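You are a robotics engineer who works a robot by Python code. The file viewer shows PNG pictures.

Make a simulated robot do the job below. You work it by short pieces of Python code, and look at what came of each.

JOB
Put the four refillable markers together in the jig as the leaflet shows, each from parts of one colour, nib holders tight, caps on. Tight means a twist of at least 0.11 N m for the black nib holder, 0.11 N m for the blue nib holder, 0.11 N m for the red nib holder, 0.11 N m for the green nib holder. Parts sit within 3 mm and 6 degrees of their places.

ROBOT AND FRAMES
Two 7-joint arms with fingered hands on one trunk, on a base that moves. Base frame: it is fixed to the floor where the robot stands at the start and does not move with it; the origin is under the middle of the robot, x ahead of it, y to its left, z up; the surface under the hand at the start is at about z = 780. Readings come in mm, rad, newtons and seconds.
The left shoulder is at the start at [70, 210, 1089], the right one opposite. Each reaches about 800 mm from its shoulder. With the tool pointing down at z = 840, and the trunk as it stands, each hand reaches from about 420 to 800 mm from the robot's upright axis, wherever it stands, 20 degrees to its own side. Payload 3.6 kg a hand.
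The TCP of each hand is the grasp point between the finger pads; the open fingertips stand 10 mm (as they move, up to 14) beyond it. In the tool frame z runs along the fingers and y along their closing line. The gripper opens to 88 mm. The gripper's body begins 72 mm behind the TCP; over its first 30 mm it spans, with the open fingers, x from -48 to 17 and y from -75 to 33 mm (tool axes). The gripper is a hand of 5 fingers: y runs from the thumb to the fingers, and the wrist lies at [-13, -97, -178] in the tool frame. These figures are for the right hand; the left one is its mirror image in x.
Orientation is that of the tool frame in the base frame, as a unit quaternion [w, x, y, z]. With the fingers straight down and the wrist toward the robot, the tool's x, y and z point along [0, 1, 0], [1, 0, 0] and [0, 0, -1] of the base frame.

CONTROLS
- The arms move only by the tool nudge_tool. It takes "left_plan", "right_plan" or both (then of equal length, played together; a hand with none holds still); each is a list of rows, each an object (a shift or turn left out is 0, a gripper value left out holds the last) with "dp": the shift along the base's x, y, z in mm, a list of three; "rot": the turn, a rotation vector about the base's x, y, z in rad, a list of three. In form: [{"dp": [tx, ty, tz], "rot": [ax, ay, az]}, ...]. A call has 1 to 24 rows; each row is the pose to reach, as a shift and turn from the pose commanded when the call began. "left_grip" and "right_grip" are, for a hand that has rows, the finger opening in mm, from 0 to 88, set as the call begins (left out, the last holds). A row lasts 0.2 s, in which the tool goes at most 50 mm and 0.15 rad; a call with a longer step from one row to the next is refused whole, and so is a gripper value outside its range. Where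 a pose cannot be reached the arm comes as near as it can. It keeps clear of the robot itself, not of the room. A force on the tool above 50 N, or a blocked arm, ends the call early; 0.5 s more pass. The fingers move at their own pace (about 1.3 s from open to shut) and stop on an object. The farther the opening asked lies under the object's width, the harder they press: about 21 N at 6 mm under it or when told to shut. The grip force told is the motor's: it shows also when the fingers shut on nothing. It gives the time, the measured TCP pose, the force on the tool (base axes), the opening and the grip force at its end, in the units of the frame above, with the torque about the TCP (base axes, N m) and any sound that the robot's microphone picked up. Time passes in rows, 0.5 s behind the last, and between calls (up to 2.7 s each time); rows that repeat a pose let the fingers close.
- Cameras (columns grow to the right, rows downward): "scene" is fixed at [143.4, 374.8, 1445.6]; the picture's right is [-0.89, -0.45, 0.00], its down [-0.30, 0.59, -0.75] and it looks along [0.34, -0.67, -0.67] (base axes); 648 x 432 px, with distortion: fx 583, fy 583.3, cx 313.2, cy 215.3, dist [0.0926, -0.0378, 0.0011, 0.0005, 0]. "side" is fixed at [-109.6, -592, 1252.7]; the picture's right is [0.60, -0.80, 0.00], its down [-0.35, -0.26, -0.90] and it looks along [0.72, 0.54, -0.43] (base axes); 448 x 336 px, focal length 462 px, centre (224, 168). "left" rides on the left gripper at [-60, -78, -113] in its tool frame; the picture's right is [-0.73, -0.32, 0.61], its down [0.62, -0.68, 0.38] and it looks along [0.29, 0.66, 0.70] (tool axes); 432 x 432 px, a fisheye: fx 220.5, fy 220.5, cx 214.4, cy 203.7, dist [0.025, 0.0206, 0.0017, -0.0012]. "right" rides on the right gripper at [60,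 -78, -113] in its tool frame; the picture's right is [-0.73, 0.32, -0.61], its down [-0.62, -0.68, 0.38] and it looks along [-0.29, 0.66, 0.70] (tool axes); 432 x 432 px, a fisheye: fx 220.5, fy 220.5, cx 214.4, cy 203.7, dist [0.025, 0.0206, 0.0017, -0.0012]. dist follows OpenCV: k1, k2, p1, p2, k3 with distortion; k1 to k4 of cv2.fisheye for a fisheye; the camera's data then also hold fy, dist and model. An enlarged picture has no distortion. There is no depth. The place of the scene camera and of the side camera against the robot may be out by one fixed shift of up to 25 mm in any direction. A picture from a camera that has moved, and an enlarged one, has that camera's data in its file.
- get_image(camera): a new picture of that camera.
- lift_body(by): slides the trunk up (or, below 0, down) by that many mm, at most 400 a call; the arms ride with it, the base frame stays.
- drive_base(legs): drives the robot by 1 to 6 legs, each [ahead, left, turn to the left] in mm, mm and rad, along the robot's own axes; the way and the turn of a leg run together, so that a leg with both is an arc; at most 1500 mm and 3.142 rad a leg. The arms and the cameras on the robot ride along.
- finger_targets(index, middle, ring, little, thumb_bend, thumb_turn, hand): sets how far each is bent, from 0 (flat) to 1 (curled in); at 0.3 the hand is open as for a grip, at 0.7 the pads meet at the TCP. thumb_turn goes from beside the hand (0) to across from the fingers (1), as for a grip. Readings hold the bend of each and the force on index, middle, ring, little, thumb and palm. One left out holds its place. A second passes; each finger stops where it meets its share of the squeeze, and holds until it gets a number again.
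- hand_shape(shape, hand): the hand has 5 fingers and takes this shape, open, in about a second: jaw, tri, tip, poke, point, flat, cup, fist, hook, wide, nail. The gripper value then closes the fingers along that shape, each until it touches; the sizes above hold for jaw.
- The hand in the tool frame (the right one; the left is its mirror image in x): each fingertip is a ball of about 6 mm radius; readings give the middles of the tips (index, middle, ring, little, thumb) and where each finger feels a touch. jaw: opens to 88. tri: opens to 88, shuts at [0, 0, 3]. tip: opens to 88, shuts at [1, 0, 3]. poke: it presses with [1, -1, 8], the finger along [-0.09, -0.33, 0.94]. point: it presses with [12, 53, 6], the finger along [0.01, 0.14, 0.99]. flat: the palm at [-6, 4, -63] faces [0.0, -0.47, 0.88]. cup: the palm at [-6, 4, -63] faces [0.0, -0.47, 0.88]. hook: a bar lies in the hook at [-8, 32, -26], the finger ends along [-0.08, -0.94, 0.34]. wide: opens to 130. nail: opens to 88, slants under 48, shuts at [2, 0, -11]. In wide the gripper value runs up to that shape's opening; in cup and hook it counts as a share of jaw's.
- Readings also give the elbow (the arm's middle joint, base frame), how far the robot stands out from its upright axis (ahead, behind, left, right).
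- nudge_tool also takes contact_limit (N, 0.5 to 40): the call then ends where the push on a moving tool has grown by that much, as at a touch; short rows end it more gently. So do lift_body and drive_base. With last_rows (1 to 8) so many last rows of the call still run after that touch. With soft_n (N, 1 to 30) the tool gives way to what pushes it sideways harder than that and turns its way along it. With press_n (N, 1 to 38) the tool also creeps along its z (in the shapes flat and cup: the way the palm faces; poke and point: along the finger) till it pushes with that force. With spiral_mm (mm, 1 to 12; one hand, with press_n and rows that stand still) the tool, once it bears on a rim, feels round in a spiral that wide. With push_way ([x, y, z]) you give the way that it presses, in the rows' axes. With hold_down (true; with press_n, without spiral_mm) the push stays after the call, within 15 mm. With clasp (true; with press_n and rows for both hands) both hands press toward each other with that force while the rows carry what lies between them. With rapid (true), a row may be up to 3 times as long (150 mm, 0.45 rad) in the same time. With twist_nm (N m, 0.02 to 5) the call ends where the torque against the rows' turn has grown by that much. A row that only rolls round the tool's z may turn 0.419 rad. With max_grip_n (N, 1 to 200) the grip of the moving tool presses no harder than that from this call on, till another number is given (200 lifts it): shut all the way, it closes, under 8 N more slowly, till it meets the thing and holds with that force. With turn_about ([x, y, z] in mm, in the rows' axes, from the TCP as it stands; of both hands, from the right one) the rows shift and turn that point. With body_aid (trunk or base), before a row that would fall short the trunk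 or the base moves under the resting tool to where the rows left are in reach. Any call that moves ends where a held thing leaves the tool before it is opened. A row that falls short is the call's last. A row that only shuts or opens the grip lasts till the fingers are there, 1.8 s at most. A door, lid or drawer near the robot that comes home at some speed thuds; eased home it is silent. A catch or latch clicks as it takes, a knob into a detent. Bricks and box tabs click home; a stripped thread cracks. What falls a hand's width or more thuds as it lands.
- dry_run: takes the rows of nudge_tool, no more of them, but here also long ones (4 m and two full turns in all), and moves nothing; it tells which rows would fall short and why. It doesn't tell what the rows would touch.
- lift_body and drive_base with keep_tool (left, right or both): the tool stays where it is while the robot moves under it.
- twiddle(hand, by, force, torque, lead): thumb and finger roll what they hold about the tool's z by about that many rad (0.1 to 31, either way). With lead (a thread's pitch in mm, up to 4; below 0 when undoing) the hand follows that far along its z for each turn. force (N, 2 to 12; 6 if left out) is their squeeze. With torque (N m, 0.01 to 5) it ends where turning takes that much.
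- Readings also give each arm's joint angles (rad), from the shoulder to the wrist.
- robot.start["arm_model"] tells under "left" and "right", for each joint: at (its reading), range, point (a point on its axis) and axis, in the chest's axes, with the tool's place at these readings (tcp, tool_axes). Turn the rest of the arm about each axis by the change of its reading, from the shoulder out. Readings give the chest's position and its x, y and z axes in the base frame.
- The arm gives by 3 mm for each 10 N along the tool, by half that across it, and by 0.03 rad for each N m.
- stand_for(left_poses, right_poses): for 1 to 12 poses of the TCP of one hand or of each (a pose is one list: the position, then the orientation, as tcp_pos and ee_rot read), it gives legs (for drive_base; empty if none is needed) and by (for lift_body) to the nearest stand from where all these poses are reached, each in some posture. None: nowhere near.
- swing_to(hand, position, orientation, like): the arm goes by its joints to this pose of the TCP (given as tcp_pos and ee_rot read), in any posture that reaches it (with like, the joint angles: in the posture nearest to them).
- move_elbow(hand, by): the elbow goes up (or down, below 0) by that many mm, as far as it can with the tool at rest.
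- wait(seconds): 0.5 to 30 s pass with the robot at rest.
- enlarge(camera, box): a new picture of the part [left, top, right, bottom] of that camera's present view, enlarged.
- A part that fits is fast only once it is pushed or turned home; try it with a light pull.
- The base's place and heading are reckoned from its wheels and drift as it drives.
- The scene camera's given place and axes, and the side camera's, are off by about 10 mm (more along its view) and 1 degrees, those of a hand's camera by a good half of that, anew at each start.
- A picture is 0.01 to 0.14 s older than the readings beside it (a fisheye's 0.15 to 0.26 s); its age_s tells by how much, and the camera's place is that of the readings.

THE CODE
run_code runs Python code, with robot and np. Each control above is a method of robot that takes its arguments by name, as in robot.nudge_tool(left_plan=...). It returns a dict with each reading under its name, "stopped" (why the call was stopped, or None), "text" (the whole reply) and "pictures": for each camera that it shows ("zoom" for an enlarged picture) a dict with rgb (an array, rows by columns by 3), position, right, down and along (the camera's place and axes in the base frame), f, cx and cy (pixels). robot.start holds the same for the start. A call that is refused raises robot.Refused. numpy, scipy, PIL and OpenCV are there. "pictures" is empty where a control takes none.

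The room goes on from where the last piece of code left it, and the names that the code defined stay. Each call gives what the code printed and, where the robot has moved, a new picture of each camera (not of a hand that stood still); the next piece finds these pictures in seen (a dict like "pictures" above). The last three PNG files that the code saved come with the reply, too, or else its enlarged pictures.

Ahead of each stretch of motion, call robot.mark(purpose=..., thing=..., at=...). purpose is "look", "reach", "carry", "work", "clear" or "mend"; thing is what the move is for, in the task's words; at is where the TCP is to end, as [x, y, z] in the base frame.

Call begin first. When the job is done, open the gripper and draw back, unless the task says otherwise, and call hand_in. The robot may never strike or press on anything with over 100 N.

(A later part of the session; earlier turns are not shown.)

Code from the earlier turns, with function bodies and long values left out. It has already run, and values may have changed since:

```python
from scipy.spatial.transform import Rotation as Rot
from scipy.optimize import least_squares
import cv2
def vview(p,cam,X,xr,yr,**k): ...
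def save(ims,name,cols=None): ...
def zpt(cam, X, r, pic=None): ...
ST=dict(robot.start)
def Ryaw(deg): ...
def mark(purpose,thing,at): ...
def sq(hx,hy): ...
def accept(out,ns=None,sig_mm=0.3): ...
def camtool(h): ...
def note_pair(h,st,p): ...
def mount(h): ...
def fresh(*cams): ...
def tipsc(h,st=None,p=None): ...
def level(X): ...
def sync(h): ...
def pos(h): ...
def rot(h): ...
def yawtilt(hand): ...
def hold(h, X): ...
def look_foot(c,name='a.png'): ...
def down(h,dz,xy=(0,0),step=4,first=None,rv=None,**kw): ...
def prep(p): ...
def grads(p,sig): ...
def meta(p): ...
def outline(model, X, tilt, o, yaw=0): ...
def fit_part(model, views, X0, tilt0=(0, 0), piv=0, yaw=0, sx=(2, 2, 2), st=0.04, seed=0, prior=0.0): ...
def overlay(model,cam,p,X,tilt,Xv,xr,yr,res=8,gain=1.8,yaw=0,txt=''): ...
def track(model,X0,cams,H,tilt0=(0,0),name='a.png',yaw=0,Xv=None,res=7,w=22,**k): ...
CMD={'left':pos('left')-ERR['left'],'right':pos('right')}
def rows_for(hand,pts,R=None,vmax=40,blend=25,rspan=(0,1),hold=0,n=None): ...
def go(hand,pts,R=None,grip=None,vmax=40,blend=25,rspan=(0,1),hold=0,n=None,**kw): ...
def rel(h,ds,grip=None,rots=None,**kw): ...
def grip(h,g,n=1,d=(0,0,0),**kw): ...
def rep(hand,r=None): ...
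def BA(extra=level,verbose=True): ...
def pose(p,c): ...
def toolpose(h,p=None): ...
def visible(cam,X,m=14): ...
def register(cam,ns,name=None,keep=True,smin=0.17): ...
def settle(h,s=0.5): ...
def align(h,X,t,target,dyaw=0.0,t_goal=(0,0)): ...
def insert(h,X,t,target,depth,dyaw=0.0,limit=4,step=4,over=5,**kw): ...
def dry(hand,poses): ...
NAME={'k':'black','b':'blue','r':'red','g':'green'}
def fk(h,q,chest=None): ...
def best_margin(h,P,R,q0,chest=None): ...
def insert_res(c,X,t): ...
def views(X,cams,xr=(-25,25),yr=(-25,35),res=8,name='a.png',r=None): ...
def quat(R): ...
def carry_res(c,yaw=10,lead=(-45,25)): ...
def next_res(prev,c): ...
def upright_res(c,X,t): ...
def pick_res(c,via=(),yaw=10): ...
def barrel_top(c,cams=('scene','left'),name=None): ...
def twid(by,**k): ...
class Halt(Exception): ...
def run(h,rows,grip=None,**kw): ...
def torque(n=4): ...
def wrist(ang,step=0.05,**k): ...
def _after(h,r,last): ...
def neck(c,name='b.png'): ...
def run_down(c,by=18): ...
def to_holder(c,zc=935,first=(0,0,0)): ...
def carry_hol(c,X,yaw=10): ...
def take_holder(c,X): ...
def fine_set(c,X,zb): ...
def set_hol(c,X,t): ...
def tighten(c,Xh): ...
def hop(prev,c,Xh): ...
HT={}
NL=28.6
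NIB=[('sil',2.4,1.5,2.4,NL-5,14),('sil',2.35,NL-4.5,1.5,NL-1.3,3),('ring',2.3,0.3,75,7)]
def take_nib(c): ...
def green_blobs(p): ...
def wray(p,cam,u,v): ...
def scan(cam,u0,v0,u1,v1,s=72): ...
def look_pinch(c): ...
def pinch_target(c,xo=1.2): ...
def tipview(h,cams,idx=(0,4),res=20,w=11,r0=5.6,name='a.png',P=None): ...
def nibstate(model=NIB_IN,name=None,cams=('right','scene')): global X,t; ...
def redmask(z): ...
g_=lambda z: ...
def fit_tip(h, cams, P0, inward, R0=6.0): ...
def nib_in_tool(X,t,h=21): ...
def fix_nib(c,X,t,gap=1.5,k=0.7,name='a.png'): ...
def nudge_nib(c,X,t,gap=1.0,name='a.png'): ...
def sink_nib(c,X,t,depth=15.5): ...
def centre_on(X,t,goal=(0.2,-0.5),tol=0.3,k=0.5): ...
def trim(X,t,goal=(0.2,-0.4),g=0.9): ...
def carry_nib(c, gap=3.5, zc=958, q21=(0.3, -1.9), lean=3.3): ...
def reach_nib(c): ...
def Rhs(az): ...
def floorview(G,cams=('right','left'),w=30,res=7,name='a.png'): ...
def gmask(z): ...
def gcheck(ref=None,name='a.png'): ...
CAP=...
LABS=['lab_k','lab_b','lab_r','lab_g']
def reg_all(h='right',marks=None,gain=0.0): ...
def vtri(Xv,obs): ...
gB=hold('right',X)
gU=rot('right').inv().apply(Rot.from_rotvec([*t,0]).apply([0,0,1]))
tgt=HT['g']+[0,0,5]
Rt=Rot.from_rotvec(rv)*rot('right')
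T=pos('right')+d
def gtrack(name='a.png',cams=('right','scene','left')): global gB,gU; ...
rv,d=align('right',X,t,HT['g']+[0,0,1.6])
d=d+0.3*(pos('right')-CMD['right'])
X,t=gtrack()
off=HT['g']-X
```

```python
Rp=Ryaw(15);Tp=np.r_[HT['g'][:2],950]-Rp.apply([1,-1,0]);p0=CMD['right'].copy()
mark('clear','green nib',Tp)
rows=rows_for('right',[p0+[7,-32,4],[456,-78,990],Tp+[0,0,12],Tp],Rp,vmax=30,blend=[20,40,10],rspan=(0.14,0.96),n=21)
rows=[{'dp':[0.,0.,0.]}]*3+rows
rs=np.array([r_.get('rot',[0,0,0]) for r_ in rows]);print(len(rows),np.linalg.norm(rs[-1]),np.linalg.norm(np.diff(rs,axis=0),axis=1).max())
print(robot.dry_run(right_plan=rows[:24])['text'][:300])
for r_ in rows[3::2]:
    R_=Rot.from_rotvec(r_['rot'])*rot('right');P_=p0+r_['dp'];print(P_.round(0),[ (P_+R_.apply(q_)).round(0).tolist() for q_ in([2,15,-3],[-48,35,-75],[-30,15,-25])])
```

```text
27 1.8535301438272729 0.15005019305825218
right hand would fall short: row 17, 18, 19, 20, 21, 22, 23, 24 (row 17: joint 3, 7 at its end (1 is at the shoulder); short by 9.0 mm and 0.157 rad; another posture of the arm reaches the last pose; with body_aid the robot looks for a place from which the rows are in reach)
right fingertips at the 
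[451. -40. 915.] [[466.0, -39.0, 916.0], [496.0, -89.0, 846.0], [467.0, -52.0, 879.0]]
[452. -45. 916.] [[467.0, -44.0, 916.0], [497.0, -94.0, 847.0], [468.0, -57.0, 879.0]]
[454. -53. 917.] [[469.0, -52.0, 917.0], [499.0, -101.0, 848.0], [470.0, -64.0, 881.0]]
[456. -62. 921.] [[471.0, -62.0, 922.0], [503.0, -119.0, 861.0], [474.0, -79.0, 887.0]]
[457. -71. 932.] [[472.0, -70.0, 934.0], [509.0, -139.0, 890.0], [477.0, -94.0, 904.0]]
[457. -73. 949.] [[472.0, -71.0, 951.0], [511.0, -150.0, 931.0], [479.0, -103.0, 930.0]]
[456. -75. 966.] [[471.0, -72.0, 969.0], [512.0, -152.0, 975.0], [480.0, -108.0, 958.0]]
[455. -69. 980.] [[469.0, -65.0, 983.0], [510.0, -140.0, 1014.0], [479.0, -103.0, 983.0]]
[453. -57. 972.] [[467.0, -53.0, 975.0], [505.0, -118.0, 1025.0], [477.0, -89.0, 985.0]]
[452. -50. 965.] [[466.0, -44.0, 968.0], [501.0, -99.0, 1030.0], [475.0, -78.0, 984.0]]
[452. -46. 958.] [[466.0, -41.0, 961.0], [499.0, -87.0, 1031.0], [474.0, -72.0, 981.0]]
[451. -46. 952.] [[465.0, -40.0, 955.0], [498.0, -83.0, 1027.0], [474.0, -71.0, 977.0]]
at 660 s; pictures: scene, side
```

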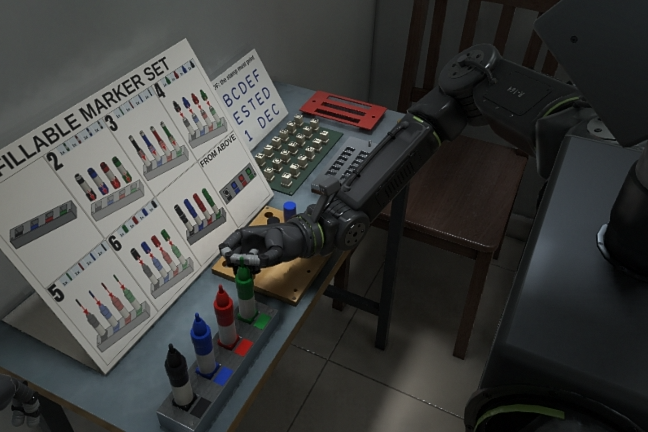

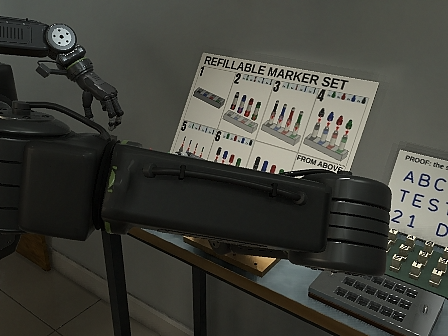

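```python
q0=np.array(ST['right_joint angles']);print(q0)
m,q1=best_margin('right',Tp,Rp,np.array([1.9,0.9,-2.0,2.2,1.0,-1.0,1.3]));print(m,q1.round(2))
def jrows(qa,qb,pts,Rend,n=24,rspan=(0.1,0.97),blend=20):
    base=rows_for('right',pts,None,blend=blend,n=n)
    Ra=Rot.from_matrix(fk('right',qa)[1]);Rb=Rot.from_matrix(fk('right',qb)[1]);out=[]
    ea=(rot('right')*Ra.inv()).as_rotvec();eb=(Rend*Rb.inv()).as_rotvec()
    for i,r_ in enumerate(base):
        w=np.clip(((i+1)/len(base)-rspan[0])/(rspan[1]-rspan[0]),0,1);w=w-0.35*np.sin(2*np.pi*w)/(2*np.pi)
        R_=Rot.from_rotvec(ea*(1-w)+eb*w)*Rot.from_matrix(fk('right',qa+(qb-qa)*w)[1])
        out.append({'dp':r_['dp'],'rot':[float(x) for x in (R_*rot('right').inv()).as_rotvec()]})
    return out
rows=jrows(q0,q1,[p0+[7,-32,4],[456,-78,990],Tp+[0,0,12],Tp],Rp,blend=[20,40,10],rspan=(0.15,0.97))
Rs=[Rot.from_rotvec(r_['rot']) for r_ in rows];print(max((b*a.inv()).magnitude() for a,b in zip(Rs,Rs[1:])))
print(robot.dry_run(right_plan=rows)['text'][:400])
for r_ in rows[::2]:
    R_=Rot.from_rotvec(r_['rot'])*rot('right');P_=p0+r_['dp'];print(P_.round(0),[ (P_+R_.apply(q_)).round(0).tolist() for q_ in([2,15,-3],[-48,35,-75],[-30,15,-25],[-13,-97,-178])])
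```

```text
[ 1.3   0.94 -1.98  1.95  1.13  0.69  1.79]
0.2846535589215395 [ 2.1   0.61 -1.95  2.23  1.21 -1.13  1.49]
0.13023776437694398
right hand would fall short: row 15, 16, 17, 18, 19, 20, 21, 22, 23, 24 (row 15: joint 3, 7 at its end (1 is at the shoulder); short by 6.0 mm and 0.105 rad; another posture of the arm reaches the last pose; with body_aid the robot looks for a place from which the rows are in reach)
right fingertips at the last pose, as now bent (base frame): [[454.0, -40.0, 960.0], [449.0, -53.0, 997.0], [452.0, 
[451. -40. 915.] [[466.0, -39.0, 916.0], [496.0, -89.0, 846.0], [467.0, -52.0, 879.0], [397.0, -227.0, 859.0]]
[452. -45. 916.] [[467.0, -44.0, 916.0], [497.0, -94.0, 847.0], [468.0, -57.0, 879.0], [398.0, -233.0, 860.0]]
[454. -53. 917.] [[469.0, -52.0, 917.0], [501.0, -105.0, 852.0], [471.0, -67.0, 882.0], [404.0, -245.0, 874.0]]
[456. -62. 921.] [[471.0, -61.0, 922.0], [506.0, -121.0, 864.0], [474.0, -80.0, 888.0], [413.0, -260.0, 900.0]]
[457. -71. 932.] [[472.0, -68.0, 933.0], [511.0, -135.0, 887.0], [477.0, -92.0, 903.0], [422.0, -270.0, 940.0]]
[457. -73. 949.] [[472.0, -70.0, 950.0], [516.0, -143.0, 920.0], [480.0, -99.0, 925.0], [428.0, -269.0, 994.0]]
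[456. -75. 966.] [[471.0, -71.0, 968.0], [519.0, -146.0, 958.0], [482.0, -104.0, 951.0], [428.0, -256.0, 1053.0]]
[455. -69. 980.] [[469.0, -64.0, 982.0], [519.0, -138.0, 995.0], [482.0, -101.0, 975.0], [420.0, -226.0, 1104.0]]
[453. -57. 972.] [[467.0, -52.0, 975.0], [515.0, -121.0, 1009.0], [480.0, -89.0, 977.0], [406.0, -182.0, 1125.0]]
[452. -50. 965.] [[466.0, -44.0, 967.0], [509.0, -105.0, 1018.0], [478.0, -80.0, 978.0], [390.0, -143.0, 1134.0]]
[452. -46. 958.] [[466.0, -41.0, 960.0], [504.0, -93.0, 1023.0], [476.0, -74.0, 977.0], [375.0, -112.0, 1134.0]]
[451. -46. 952.] [[465.0, -40.0, 955.0], [498.0, -84.0, 1026.0], [474.0, -71.0, 977.0], [363.0, -87.0, 1130.0]]
at 660 s; pictures: scene, side
```

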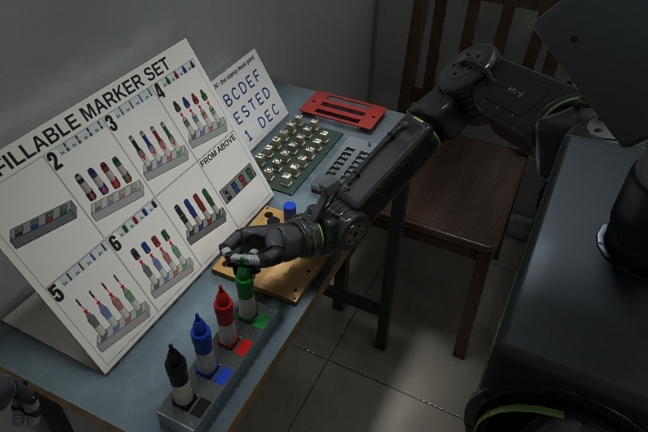

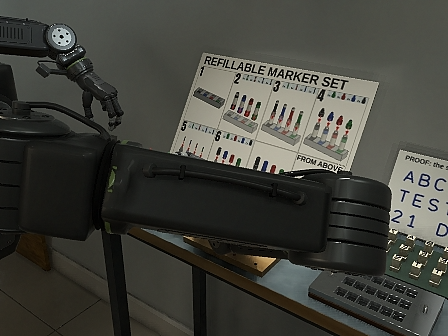

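```python
A_=np.array([435,-105,985.]);B_=np.r_[Tp[:2],985]
ma,qa=best_margin('right',A_,rot('right'),q0);mb,qb=best_margin('right',B_,Rp,q1);print(ma,qa.round(2),mb,qb.round(2))
def near(h,P,R,qs):
    Rm=R.as_matrix()
    f_=lambda q:np.r_[(fk(h,q)[0]-P),200*cv2.Rodrigues(fk(h,q)[1]@Rm.T)[0].ravel(),2*(q-qs)]
    return least_squares(f_,qs).x
qa=near('right',A_,rot('right'),q0);print(qa.round(2))
for w in np.linspace(0,1,7):
    P_,R_,pts=fk('right',qa+(qb-qa)*w);print(P_.round(0),[(P_+R_@q_).round(0).tolist() for q_ in([2,15,-3],[-48,35,-75],[-13,-97,-178])],pts[3].round(0))
mark('clear','green nib',A_)
rows=[{'dp':[0.,0.,0.]}]*3+rows_for('right',[p0+[7,-32,4],A_],None,vmax=30,blend=20)
run('right',rows,grip=22)
fresh();views(HT['g'],['scene','left'],xr=(-16,16),yr=(-16,26),res=10,name='b.png');print(ST['right_joint angles'])
```

```text
0.4213425679820968 [ 1.54  1.21 -2.07  2.09  0.95  0.66  2.1 ] -9 [ 2.1   0.61 -1.95  2.23  1.21 -1.13  1.49]
[ 1.52  1.22 -2.04  2.09  0.93  0.65  2.11]
[ 435. -105.  985.] [[450.0, -104.0, 985.0], [480.0, -154.0, 916.0], [381.0, -293.0, 929.0]] [ 205. -487. 1059.]
[450. -59. 974.] [[466.0, -59.0, 975.0], [498.0, -124.0, 922.0], [397.0, -255.0, 965.0]] [ 234. -472. 1074.]
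[457. -26. 961.] [[473.0, -25.0, 962.0], [509.0, -101.0, 931.0], [405.0, -218.0, 1001.0]] [ 260. -455. 1093.]
[459.  -8. 948.] [[474.0, -6.0, 950.0], [513.0, -87.0, 945.0], [405.0, -182.0, 1038.0]] [ 281. -435. 1117.]
[458.  -6. 939.] [[472.0, -3.0, 942.0], [512.0, -80.0, 965.0], [397.0, -147.0, 1072.0]] [ 297. -412. 1144.]
[455. -20. 938.] [[469.0, -15.0, 941.0], [507.0, -80.0, 991.0], [382.0, -114.0, 1102.0]] [ 307. -387. 1174.]
[451. -46. 950.] [[465.0, -40.0, 953.0], [498.0, -83.0, 1025.0], [361.0, -83.0, 1128.0]] [ 312. -361. 1205.]
[663.2] right pos [ 434.24 -105.65  984.91] ypr [ -7.53  13.33 106.42] F [0.4, 1.0, 0.4] T [0.03, 0.03, -0.01] gap 21.3 grip 0.1 ff [0.0, 0.0, 0.0, 0.0, 0.0, 0.1] |  
    err [-0.93 -0.58  0.51]
[1.534, 1.22, -2.056, 2.108, 0.942, 0.649, 2.093]
at 663 s; pictures: scene, right, side, b.png
```

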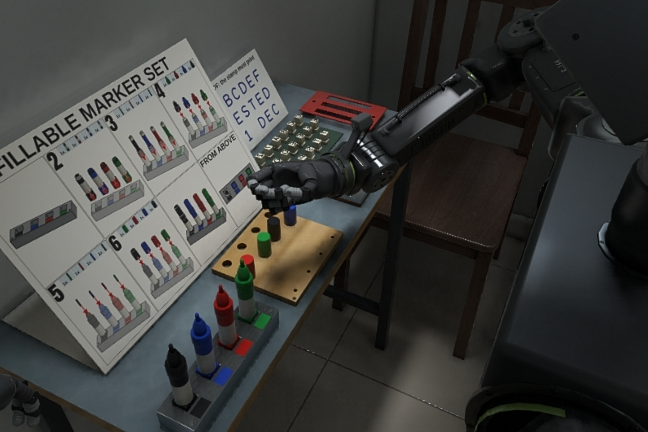

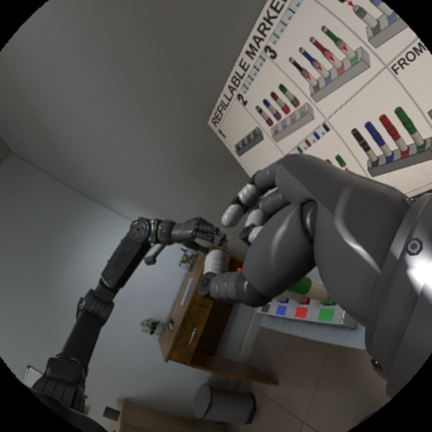

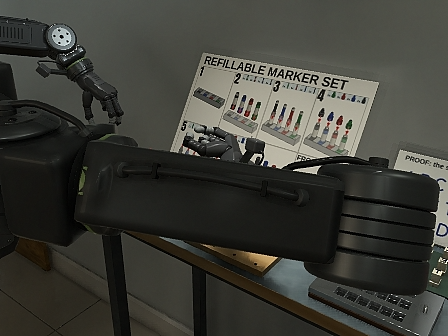

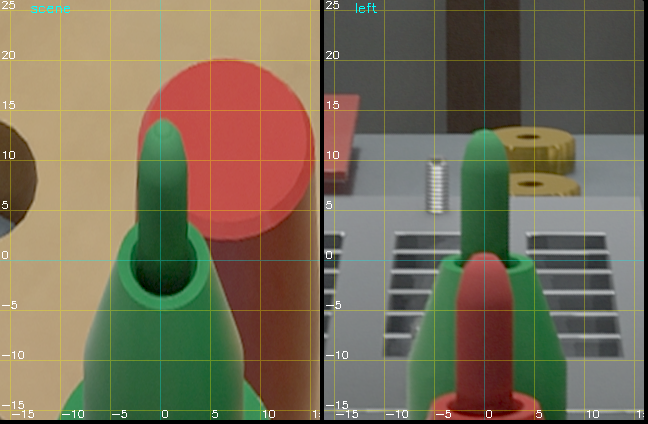

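```python
qa=np.array(ST['right_joint angles']);B_=np.r_[Tp[:2],988];qb=near('right',B_,Rp,q1);print(qb.round(2))
zmin=1e9
for w in np.linspace(0,1,9):
    P_,R_,pts=fk('right',qa+(qb-qa)*w);zmin=min(zmin,P_[2]);print(P_.round(0),(P_+R_@[-48,35,-75]).round(0))
if zmin>955:
    mark('reach','green nib',np.r_[Tp[:2],930])
    r=robot.swing_to(hand='right',position=[float(x) for x in B_],orientation=quat(Rp),like=[float(x) for x in qb])
    _after('right',r,None);print(ST['right_joint angles'])
    _after('right',robot.hand_shape(shape='poke',hand='right'),np.zeros(3))
    settle('right');reg_all(gain=0.5);print(ST['right_fingertips'])
    views(pos('right'),['right','scene'],xr=(-45,45),yr=(-30,50),res=6,name='b.png')
```

```text
[ 2.17  0.62 -1.89  2.2   1.34 -1.16  1.41]
[ 432. -103.  987.] [ 478. -152.  919.]
[449. -69. 984.] [ 496. -131.  928.]
[460. -42. 979.] [ 510. -114.  939.]
[466. -22. 975.] [ 518. -100.  953.]
[469. -10. 970.] [522. -90. 969.]
[468.  -7. 968.] [521. -84. 988.]
[464. -13. 969.] [ 517.  -81. 1010.]
[459. -26. 975.] [ 509.  -81. 1035.]
[451. -46. 988.] [ 498.  -83. 1063.]
[665.5] right pos [452.54 -45.94 988.56] ypr [15.16  0.09 -0.07] F [0.4, -0.5, 0.1] T [0.0, -0.03, 0.0] gap 21.3 grip 0.0 ff [0.1, 0.1, 0.1, 0.0, 0.0, 0.0] |  
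    err [0. 0. 0.]
[2.126, 0.627, -1.834, 2.204, 1.328, -1.203, 1.398]
[667.1] right pos [451.48 -45.99 988.28] ypr [15.12  0.   -0.05] F [-0.1, 0.0, -0.4] T [0.05, 0.0, 0.03] gap 0.0 grip 0.0 ff [0.1, 0.1, 0.1, 0.0, 0.1, 0.1] |  
    err [-0.23  0.03  0.01]
reg left [ 0.7  -0.29 -0.19] [-0.02  0.16  0.  ] {'lab_k': 0.1, 'lab_b': 0.1, 'lab_r': 0.1, 'hle_r': 0.1, 'hle_k': 0.1, 'hle_g': 0.0, 'hle_b': 0.1, 'nbh_g': 0.1}
reg right [ 0.45  0.08 -0.08] [ 0.08  0.   -0.09] {'lab_k': 0.2, 'lab_b': 0.0, 'lab_r': 0.1, 'lab_g': 0.1, 'hle_r': 0.1, 'hle_k': 0.1, 'hle_g': 0.1, 'hle_b': 0.1, 'nbh_g': 0.1}
   true [451.84 -46.2  988.65] true-cmd [-0.28 -0.17  0.32]
[[2.3, 1.1, 2.7], [-6.2, -3.1, -40.0], [-21.2, -5.6, -47.8], [-30.9, -7.1, -52.0], [5.4, -2.3, -34.7]]
at 668 s; pictures: scene, right, side, b.png
```

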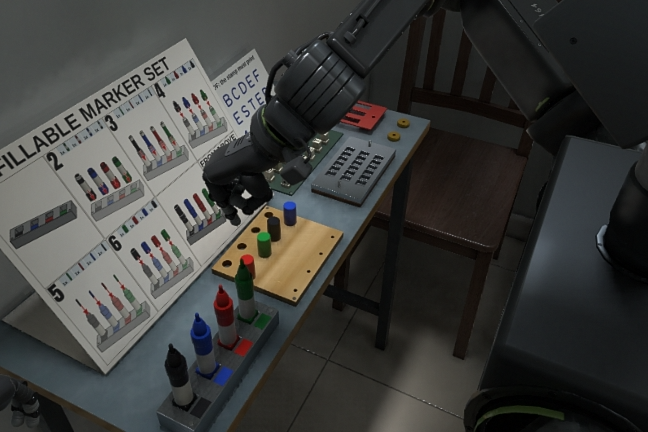

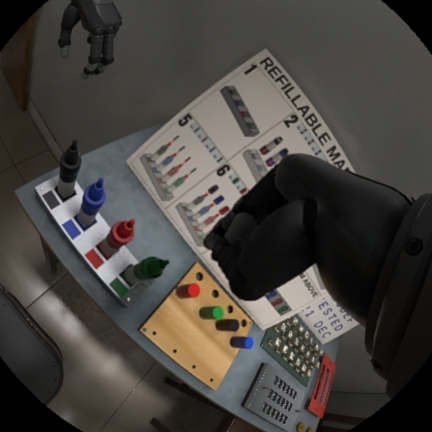

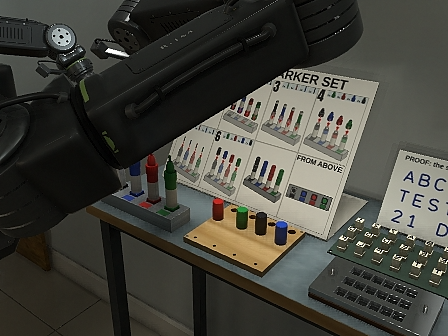

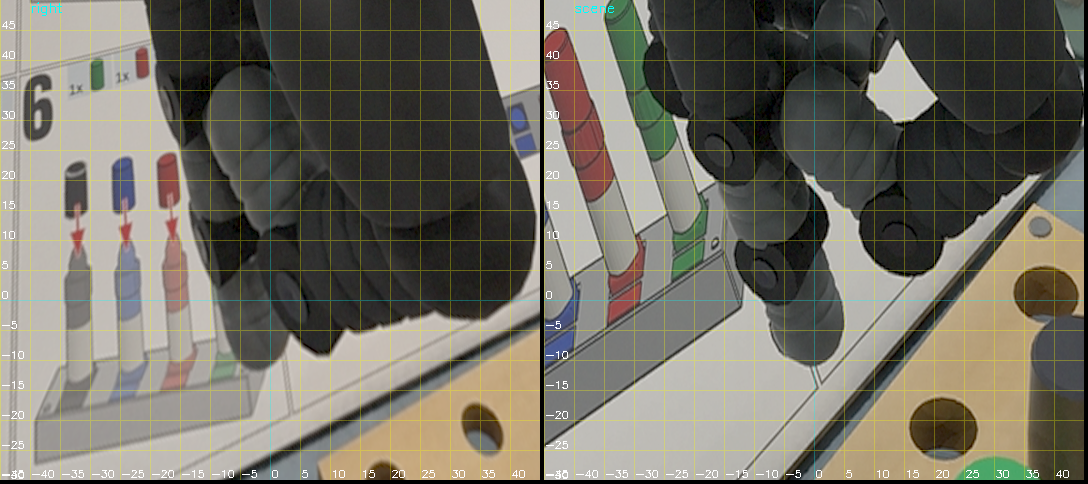

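```python
PK=np.array([1.7,1.0,2.5])
def over_nib(c,h=16.5,hop=False):
    T=np.r_[HT[c][:2],HT[c][2]+h+8]-Rp.apply([PK[0],PK[1],0]);p0=CMD['right'].copy()
    mark('reach',NAME[c]+' nib',T)
    if hop: go('right',[[p0[0],p0[1],T[2]+5],[T[0],T[1],T[2]+5],T],Rp,blend=[8,6],vmax=22)
    else: go('right',[T],Rp,vmax=22)
    settle('right');reg_all();B=pos('right')+rot('right').apply(PK);print('ball off',B-HT[c]);return B
B=over_nib('g')
views(HT['g'],['right','scene','left'],xr=(-16,16),yr=(-6,36),res=11,name='b.png')
```

```text
[669.4] right pos [450.75 -45.14 932.73] ypr [14.8   0.12 -0.08] F [0.2, 0.2, 0.1] T [0.02, 0.01, 0.0] gap 0.0 grip 0.1 ff [0.0, 0.0, 0.1, 0.0, 0.0, 0.0] |  
    err [ 0.79  1.92 -0.13]
reg left [ 0.76 -0.36 -0.21] [-0.01  0.16 -0.  ] {'lab_k': 0.1, 'lab_b': 0.2, 'lab_r': 0.2, 'hle_r': 0.1, 'hle_k': 0.0, 'hle_g': 0.1, 'hle_b': 0.1, 'nbh_g': 0.1}
reg right [ 0.52  0.52 -0.82] [-0.06  0.02 -0.01] {'lab_k': 0.2, 'lab_b': 0.1, 'lab_r': 0.1, 'lab_g': 0.2, 'hle_g': 0.1, 'hle_b': 0.1, 'nbh_g': 0.1}
   true [450.11 -45.92 933.62] true-cmd [0.37 0.97 0.13]
ball off [ 0.37  0.96 22.13]
at 670 s; pictures: scene, right, side, b.png
```

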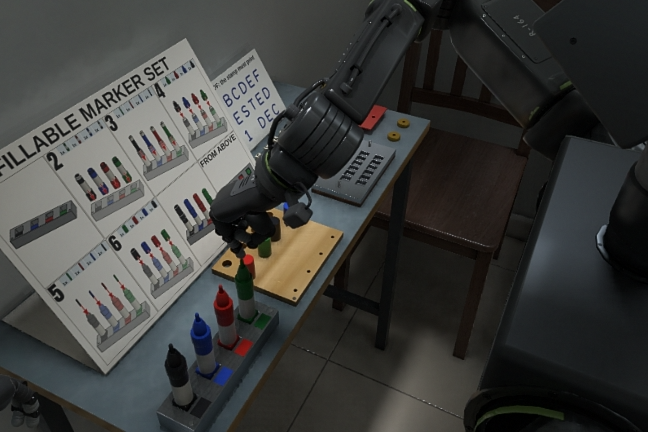

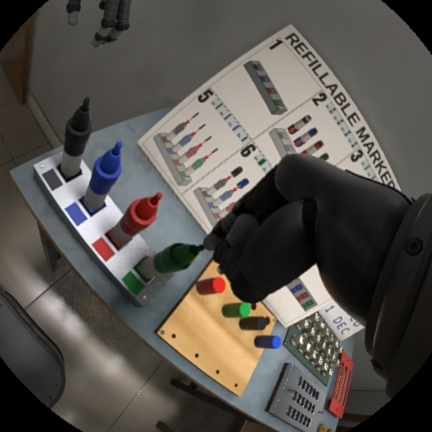

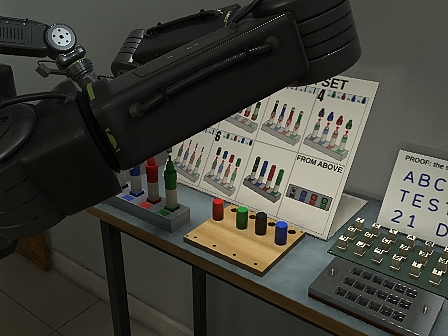

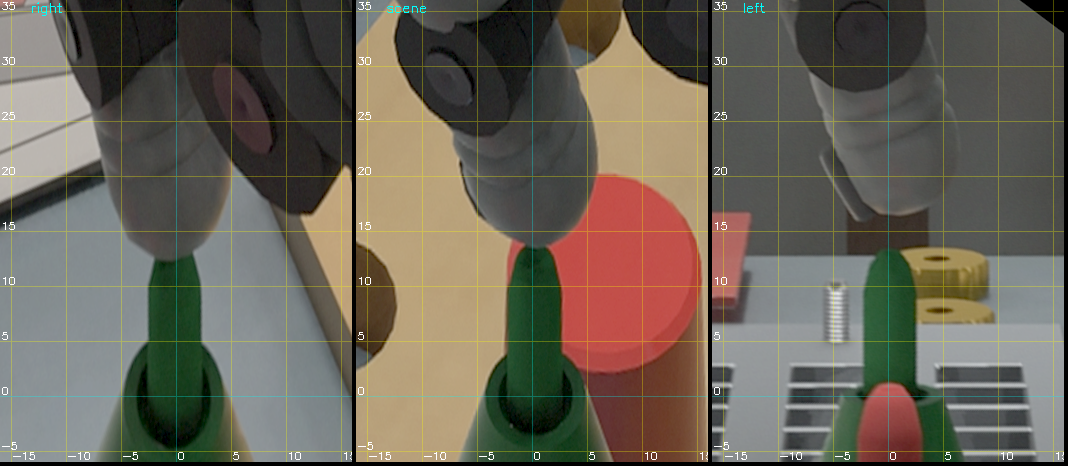

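```python
mark('work','green nib',pos('right')+[0,0,-10])
r=rel('right',[[0.5,-0.6,-z] for z in np.arange(1.5,13.6,1.0)],contact_limit=7)
print(r.get('heard'),ST['right_touch'])
settle('right');reg_all();rep('right');print(ST['right_mean force'],ST['right_fingertips'][0])
views(HT['g'],['right','scene','left'],xr=(-16,16),yr=(-6,36),res=11,name='b.png')
```

```text
[672.7] right pos [449.57 -45.63 926.85] ypr [14.7   0.07 -0.15] F [-1.3, -0.4, 3.3] T [-0.02, 0.02, 0.01] gap 0.0 grip 0.1 ff [3.5, 0.1, 0.0, 0.0, 0.0, 0.1] | stopped in row 11 (right hand): the force on the tool changed by as much as was asked ['heard: snap']
    err [-0.7   1.87  0.  ]
snap [[2.2, -1.2, 6.7], None, None, None, None]
reg left [0. 0. 0.] [0. 0. 0.] {'lab_k': 1.6, 'lab_b': 1.7, 'lab_r': 1.7, 'hle_r': 2.1, 'hle_k': 2.1, 'hle_g': 2.1, 'hle_b': 2.2, 'nbh_g': 2.0}
reg right [0. 0. 0.] [0. 0. 0.] {'lab_k': 0.6, 'lab_b': 0.8, 'lab_r': 0.8, 'lab_g': 0.9, 'hle_g': 0.7, 'hle_b': 0.6, 'nbh_g': 0.7}
   true [450.89 -46.24 927.03] true-cmd [0.65 1.25 0.26]
[673.2] right pos [450.89 -46.24 927.03] ypr [14.75  0.07 -0.14] F [-0.2, -0.5, 4.5] T [-0.02, 0.0, 0.0] gap 0.0 grip 0.0 ff [4.3, 0.1, 0.1, 0.1, 0.2, 0.1] |  
[0.03, 0.04, 3.24] [1.6, 1.3, 3.0]
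at 673 s; pictures: scene, right, side, b.png
```

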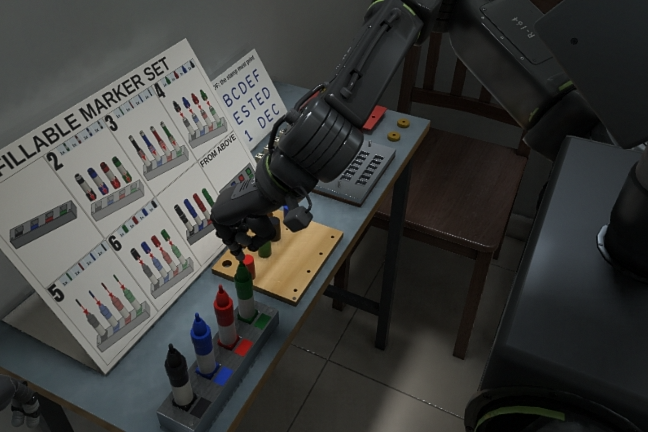

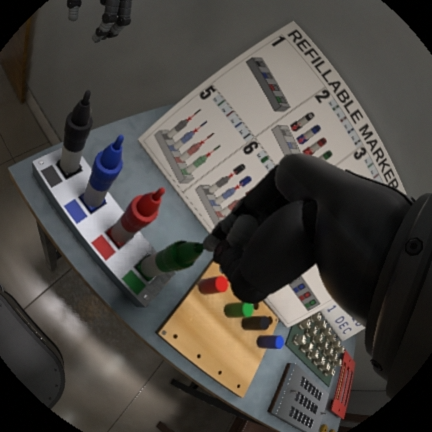

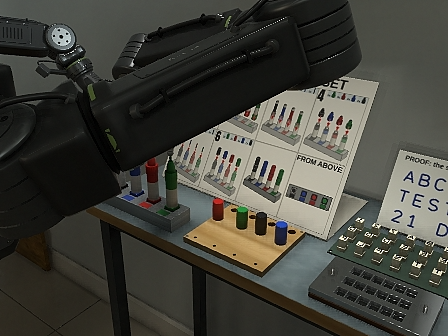

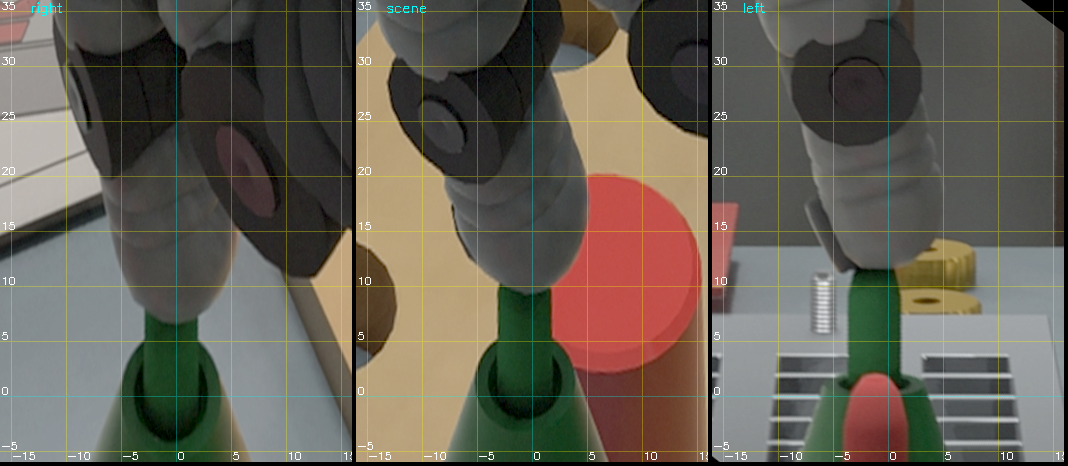

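```python
r=rel('right',[[0,0,-z] for z in np.arange(0.7,5.0,0.7)],contact_limit=5.5)
print(r.get('heard'),ST['right_touch'])
B=over_nib('r',hop=True)
def heights(name='a.png',cs='grbk'):
    ims=[]
    for c in cs:
        im=vview(zpt('left',HT[c]+[0,0,7],16),'left',HT[c],(-8,8),(-5,20),res=16,gain=1.8);ims.append(im)
    for c in cs:
        im=vview(zpt('scene',HT[c]+[0,0,7],18),'scene',HT[c],(-8,8),(-5,20),res=16,gain=1.8);ims.append(im)
    save(ims,name,4)
heights()
```

```text
[675.1] right pos [451.24 -46.25 926.9 ] ypr [14.74  0.09 -0.14] F [-0.1, -0.6, 3.3] T [0.04, 0.0, -0.02] gap 0.0 grip 0.1 ff [3.0, 0.0, 0.0, 0.1, 0.0, 0.1] | stopped in row 7 (right hand): the force on the tool changed by as much as was asked 
    err [0.34 1.51 0.  ]
None [[2.1, 1.7, 7.1], None, None, None, None]
[676.7] right pos [449.24   2.12 932.9 ] ypr [15.01  0.08  0.33] F [0.0, 0.4, -0.8] T [0.0, -0.04, 0.02] gap 0.0 grip 0.0 ff [0.2, 0.1, 0.2, 0.1, 0.0, 0.0] |  
    err [ 0.2   0.76 -0.7 ]
reg left [ 0.63 -0.39 -0.24] [-0.02  0.17  0.01] {'lab_k': 0.1, 'lab_b': 0.1, 'lab_r': 0.1, 'hle_r': 0.1, 'hle_k': 0.0, 'hle_g': 0.0, 'hle_b': 0.1, 'nbh_g': 0.1}
reg right [0.98 0.08 0.29] [ 0.14  0.03 -0.09] {'lab_k': 0.1, 'lab_b': 0.0, 'lab_r': 0.1, 'lab_g': 0.2, 'hle_k': 0.1, 'hle_g': 0.0, 'nbh_g': 0.2}
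   true [450.12   1.77 933.42] true-cmd [ 0.65  0.27 -0.08]
ball off [ 0.64  0.29 21.94]
at 677 s; pictures: scene, right, side, a.png
```

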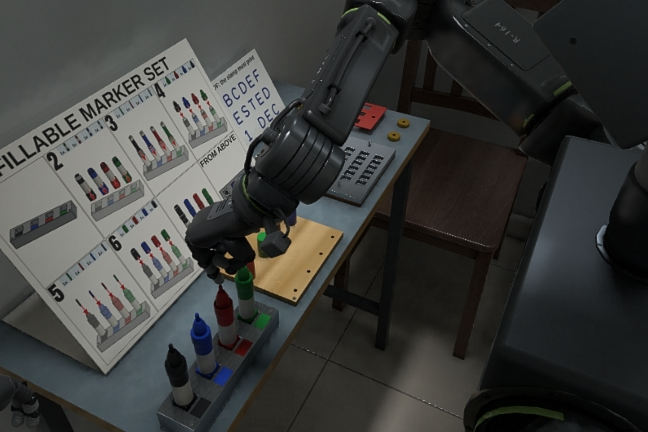

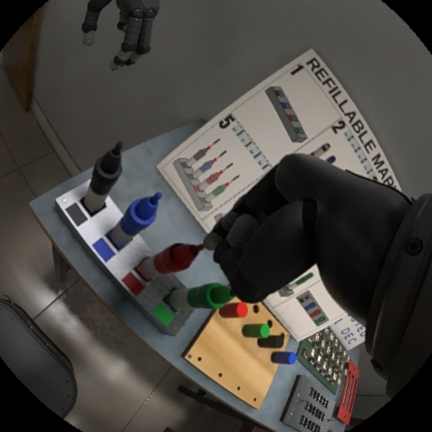

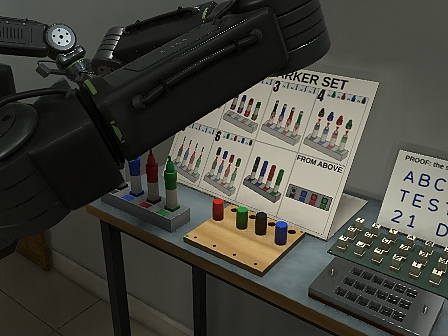

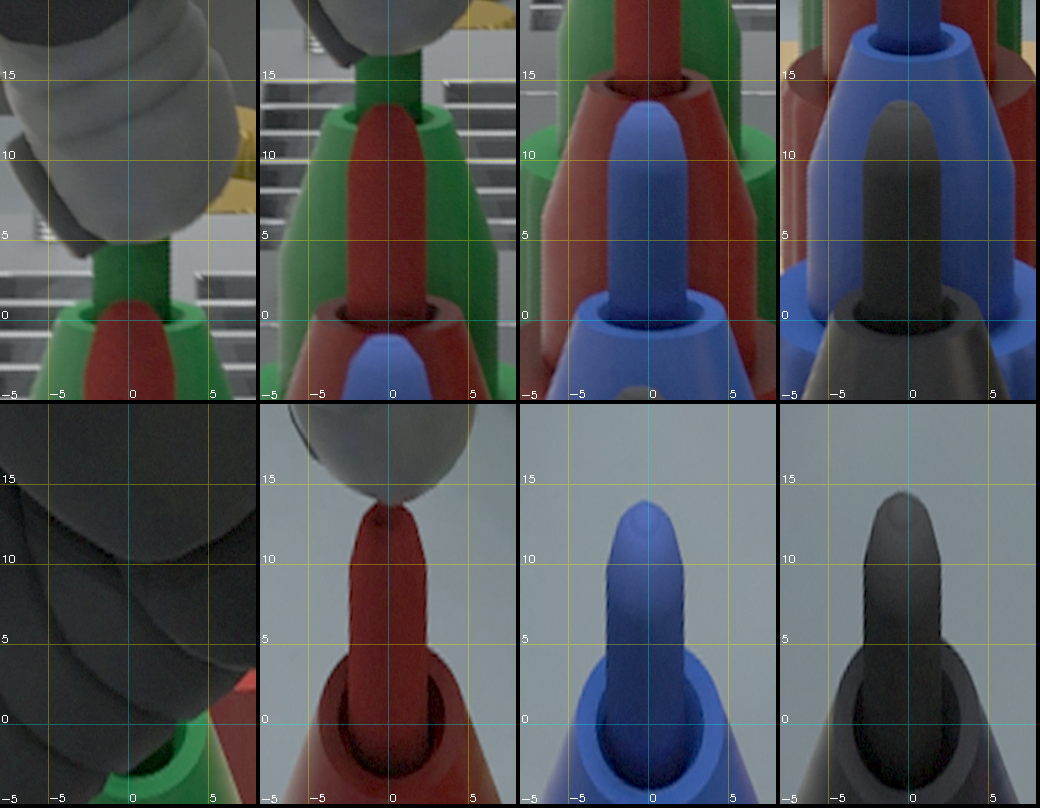

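```python
def press_nib(c,B):
    off=B-HT[c];mark('work',NAME[c]+' nib',pos('right')+[0,0,-7])
    z0=off[2]-19.5
    r=rel('right',[[(0.3-off[0])*0.7,-off[1]*0.7,-z] for z in np.r_[z0*0.6,np.arange(z0,z0+11.5,1.1)]],contact_limit=8)
    print('   ',c,'heard',r.get('heard'),'z',pos('right')[2],ST['right_force'],ST.get('right_touch'));return r.get('heard')
h=press_nib('r',B)
for c in 'bk':
    if not h: break
    B=over_nib(c,hop=True)
    if np.linalg.norm((B-HT[c])[:2])>2.2: print('off');break
    h=press_nib(c,B)
```

```text
[679.9] right pos [449.91   3.32 927.1 ] ypr [15.08 -0.13  0.38] F [0.0, -0.7, 3.8] T [0.0, 0.02, 0.0] gap 0.0 grip 0.0 ff [4.1, 0.0, 0.0, 0.1, 0.0, 0.0] | stopped in row 11 (right hand): the force on the tool changed by as much as was asked ['heard: snap']
    err [0.92 1.81 0.  ]
    r heard snap z 927.1018646284575 [0.0, -0.7, 3.8] [[2.6, 0.5, 7.4], None, None, None, None]
[681.3] right pos [448.98  50.06 931.2 ] ypr [14.98 -0.05 -0.27] F [0.2, 0.4, -0.6] T [-0.01, -0.01, -0.01] gap 0.0 grip 0.1 ff [0.0, 0.1, 0.0, 0.0, 0.0, 0.0] |  
    err [-0.78  0.58 -2.5 ]
reg left [ 0.68 -0.39 -0.16] [-0.01  0.17  0.  ] {'lab_k': 0.1, 'lab_b': 0.0, 'lab_r': 0.1, 'hle_r': 0.1, 'hle_k': 0.1, 'hle_g': 0.0, 'hle_b': 0.1, 'nbh_g': 0.1}
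reg right [ 0.16  0.68 -0.12] [ 0.06 -0.03 -0.11] {'lab_k': 0.1, 'lab_b': 0.0, 'lab_r': 0.1, 'lab_g': 0.3, 'hle_r': 0.1, 'hle_k': 0.0, 'hle_g': 0.1, 'nbh_g': 0.3}
   true [448.79  49.68 931.04] true-cmd [-0.68  0.33 -2.37]
ball off [-0.68  0.32 19.62]
[684.7] right pos [450.7   50.62 927.79] ypr [15.01 -0.05 -0.12] F [-0.9, 0.9, 2.8] T [-0.01, 0.02, -0.01] gap 0.0 grip 0.0 ff [2.8, 0.0, 0.0, 0.0, 0.0, 0.0] | stopped in row 12 (right hand): the force on the tool changed by as much as was asked ['heard: snap']
    err [0.5  1.03 0.  ]
    b heard snap z 927.7924955924743 [-0.9, 0.9, 2.8] [[1.9, 0.3, 6.9], None, None, None, None]
[686.2] right pos [449.32  98.24 931.3 ] ypr [14.95  0.02 -0.15] F [0.0, -0.2, -0.3] T [0.01, 0.01, -0.03] gap 0.0 grip 0.0 ff [0.1, 0.0, 0.1, 0.0, 0.0, 0.1] |  
    err [-0.13  0.02 -2.48]
reg left [ 0.7  -0.43 -0.12] [-0.01  0.17  0.01] {'lab_k': 0.1, 'lab_b': 0.1, 'lab_r': 0.1, 'hle_r': 0.1, 'hle_k': 0.1, 'hle_g': 0.0, 'hle_b': 0.1, 'nbh_g': 0.1}
reg right [ 0.72  1.45 -0.23] [ 0.05 -0.   -0.14] {'lab_k': 0.1, 'lab_b': 0.1, 'lab_r': 0.2, 'lab_g': 0.3, 'hle_r': 0.1, 'hle_k': 0.1, 'hle_g': 0.1, 'hle_b': 0.1, 'nbh_g': 0.3}
   true [448.71  96.98 931.25] true-cmd [-0.74 -0.42 -2.23]
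ball off [-0.74 -0.42 19.76]
[689.8] right pos [449.05  99.22 926.99] ypr [14.98 -0.08 -0.19] F [0.7, -0.7, 3.6] T [-0.03, 0.01, -0.01] gap 0.0 grip 0.1 ff [3.5, 0.0, 0.0, 0.0, 0.0, 0.1] | stopped in row 12 (right hand): the force on the tool changed by as much as was asked ['heard: snap']
    err [-0.7   1.67  0.  ]
    k heard snap z 926.9890195677121 [0.7, -0.7, 3.6] [[1.7, 0.9, 7.3], None, None, None, None]
at 690 s; pictures: scene, right, side, 3036_zoom.png, 3037_zoom.png, 3038_zoom.png
```

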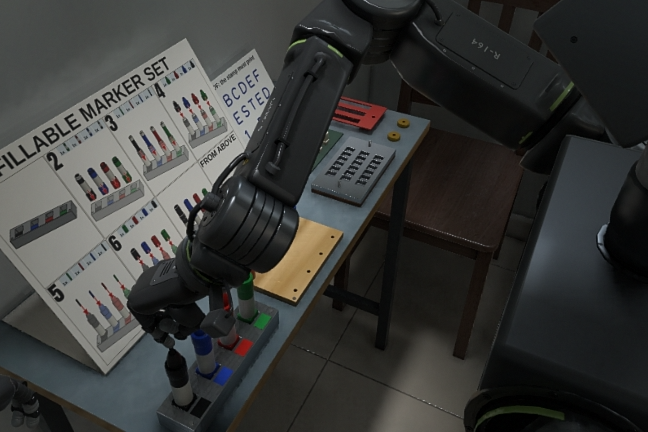

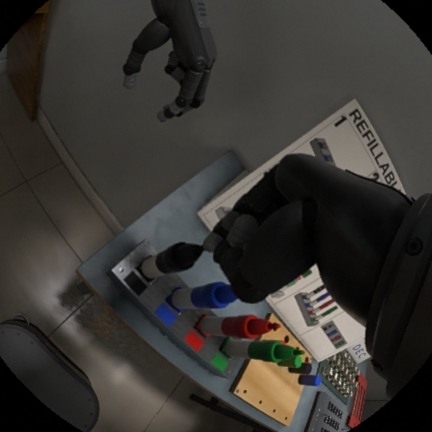

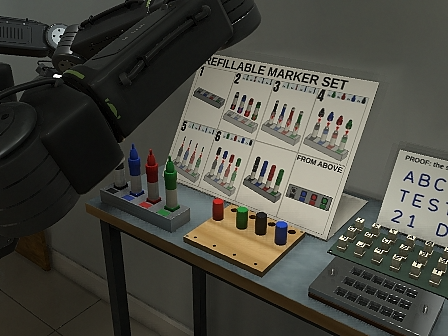

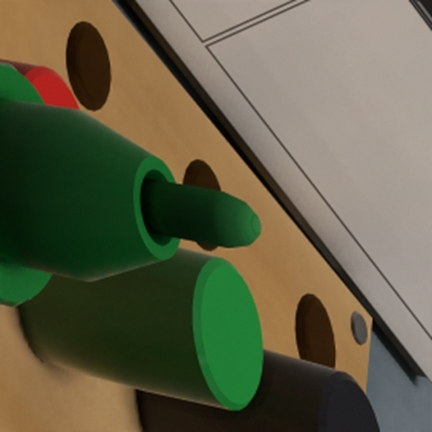

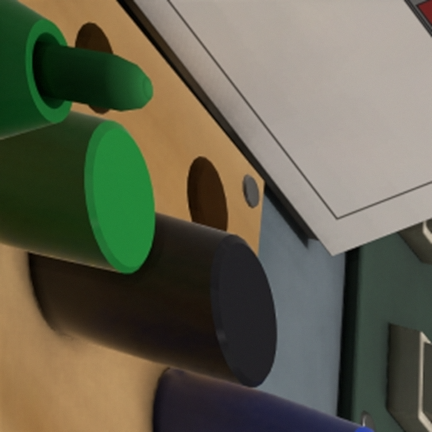

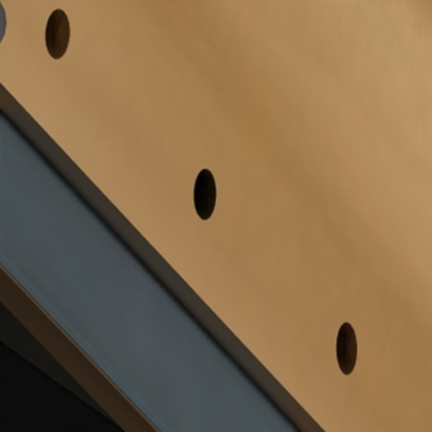

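```python
fresh()
CH=37.7
CAPM=[('sil',11,1.0,11,CH-2,14),('ring',11,0.2,80,12),('ring',10.2,CH,180,24)]
ims=[]
for c in 'rgkb':
    Xc_,tc_=track(CAPM,np.r_[CAP[c][:2],792.9],['scene','side'],CH,piv=19,sx=(.8,.8,.4),st=0.004,name=None)
    ims+= [overlay(CAPM,cam,zpt(cam,Xc_+[0,0,19],36),Xc_,tc_,Xc_,(-18,18),(-14,52),res=7) for cam in('scene','side')]
    CAP[c]=np.r_[Xc_[:2],830.6]
save(ims,'a.png',4)
mark('reach','green cap',np.r_[CAP['g'][:2],820])
p0=CMD['right'].copy()
go('right',[[p0[0],p0[1],960],[475,-110,960]],Ryaw(15),blend=25,vmax=42)
_after('right',robot.hand_shape(shape='tri',hand='right'),np.zeros(3))
settle('right');reg_all();heights('b.png')
```

```text
base [ 497.16 -120.45  793.04] top [ 496.55 -121.07  830.73] tilt deg [ 0.95 -0.92] score 0.39
base [ 498.35 -175.22  794.21] top [ 497.55 -176.03  831.89] tilt deg [ 1.23 -1.21] score 0.38
base [ 506.21 -211.82  791.63] top [ 505.68 -212.16  829.32] tilt deg [ 0.51 -0.8 ] score 0.41
base [ 499.97 -257.42  792.3 ] top [ 499.7  -257.72  830.  ] tilt deg [ 0.45 -0.41] score 0.46
[692.4] right pos [ 473.97 -108.74  956.56] ypr [15.11  0.2  -0.06] F [0.2, -0.1, -0.7] T [0.0, 0.01, -0.01] gap 0.0 grip 0.1 ff [0.1, 0.1, 0.0, 0.1, 0.0, 0.1] |  
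    err [-1.32  0.98 -3.42]
[693.3] right pos [ 473.96 -108.65  956.59] ypr [15.1   0.21 -0.11] F [0.4, 1.1, 0.3] T [-0.02, 0.0, 0.01] gap 79.7 grip 0.1 ff [0.0, 0.0, 0.0, 0.1, 0.0, 0.0] |  
    err [-1.37  1.08 -3.36]
reg left [ 0.7  -0.28 -0.22] [-0.01  0.16  0.01] {'lab_k': 0.2, 'lab_b': 0.2, 'lab_r': 0.2, 'hle_r': 0.1, 'hle_k': 0.0, 'hle_g': 0.0, 'hle_b': 0.1, 'nbh_g': 0.1}
reg right [ 1.12  0.33 -0.37] [ 0.02  0.03 -0.08] {'lab_b': 0.1, 'lab_r': 0.0, 'lab_g': 0.2, 'hle_r': 0.2, 'hle_k': 0.1, 'hle_b': 0.2, 'nbh_g': 0.0}
   true [ 474.18 -109.58  957.47] true-cmd [-0.82  0.42 -2.53]
at 694 s; pictures: scene, right, side, a.png, b.png
```

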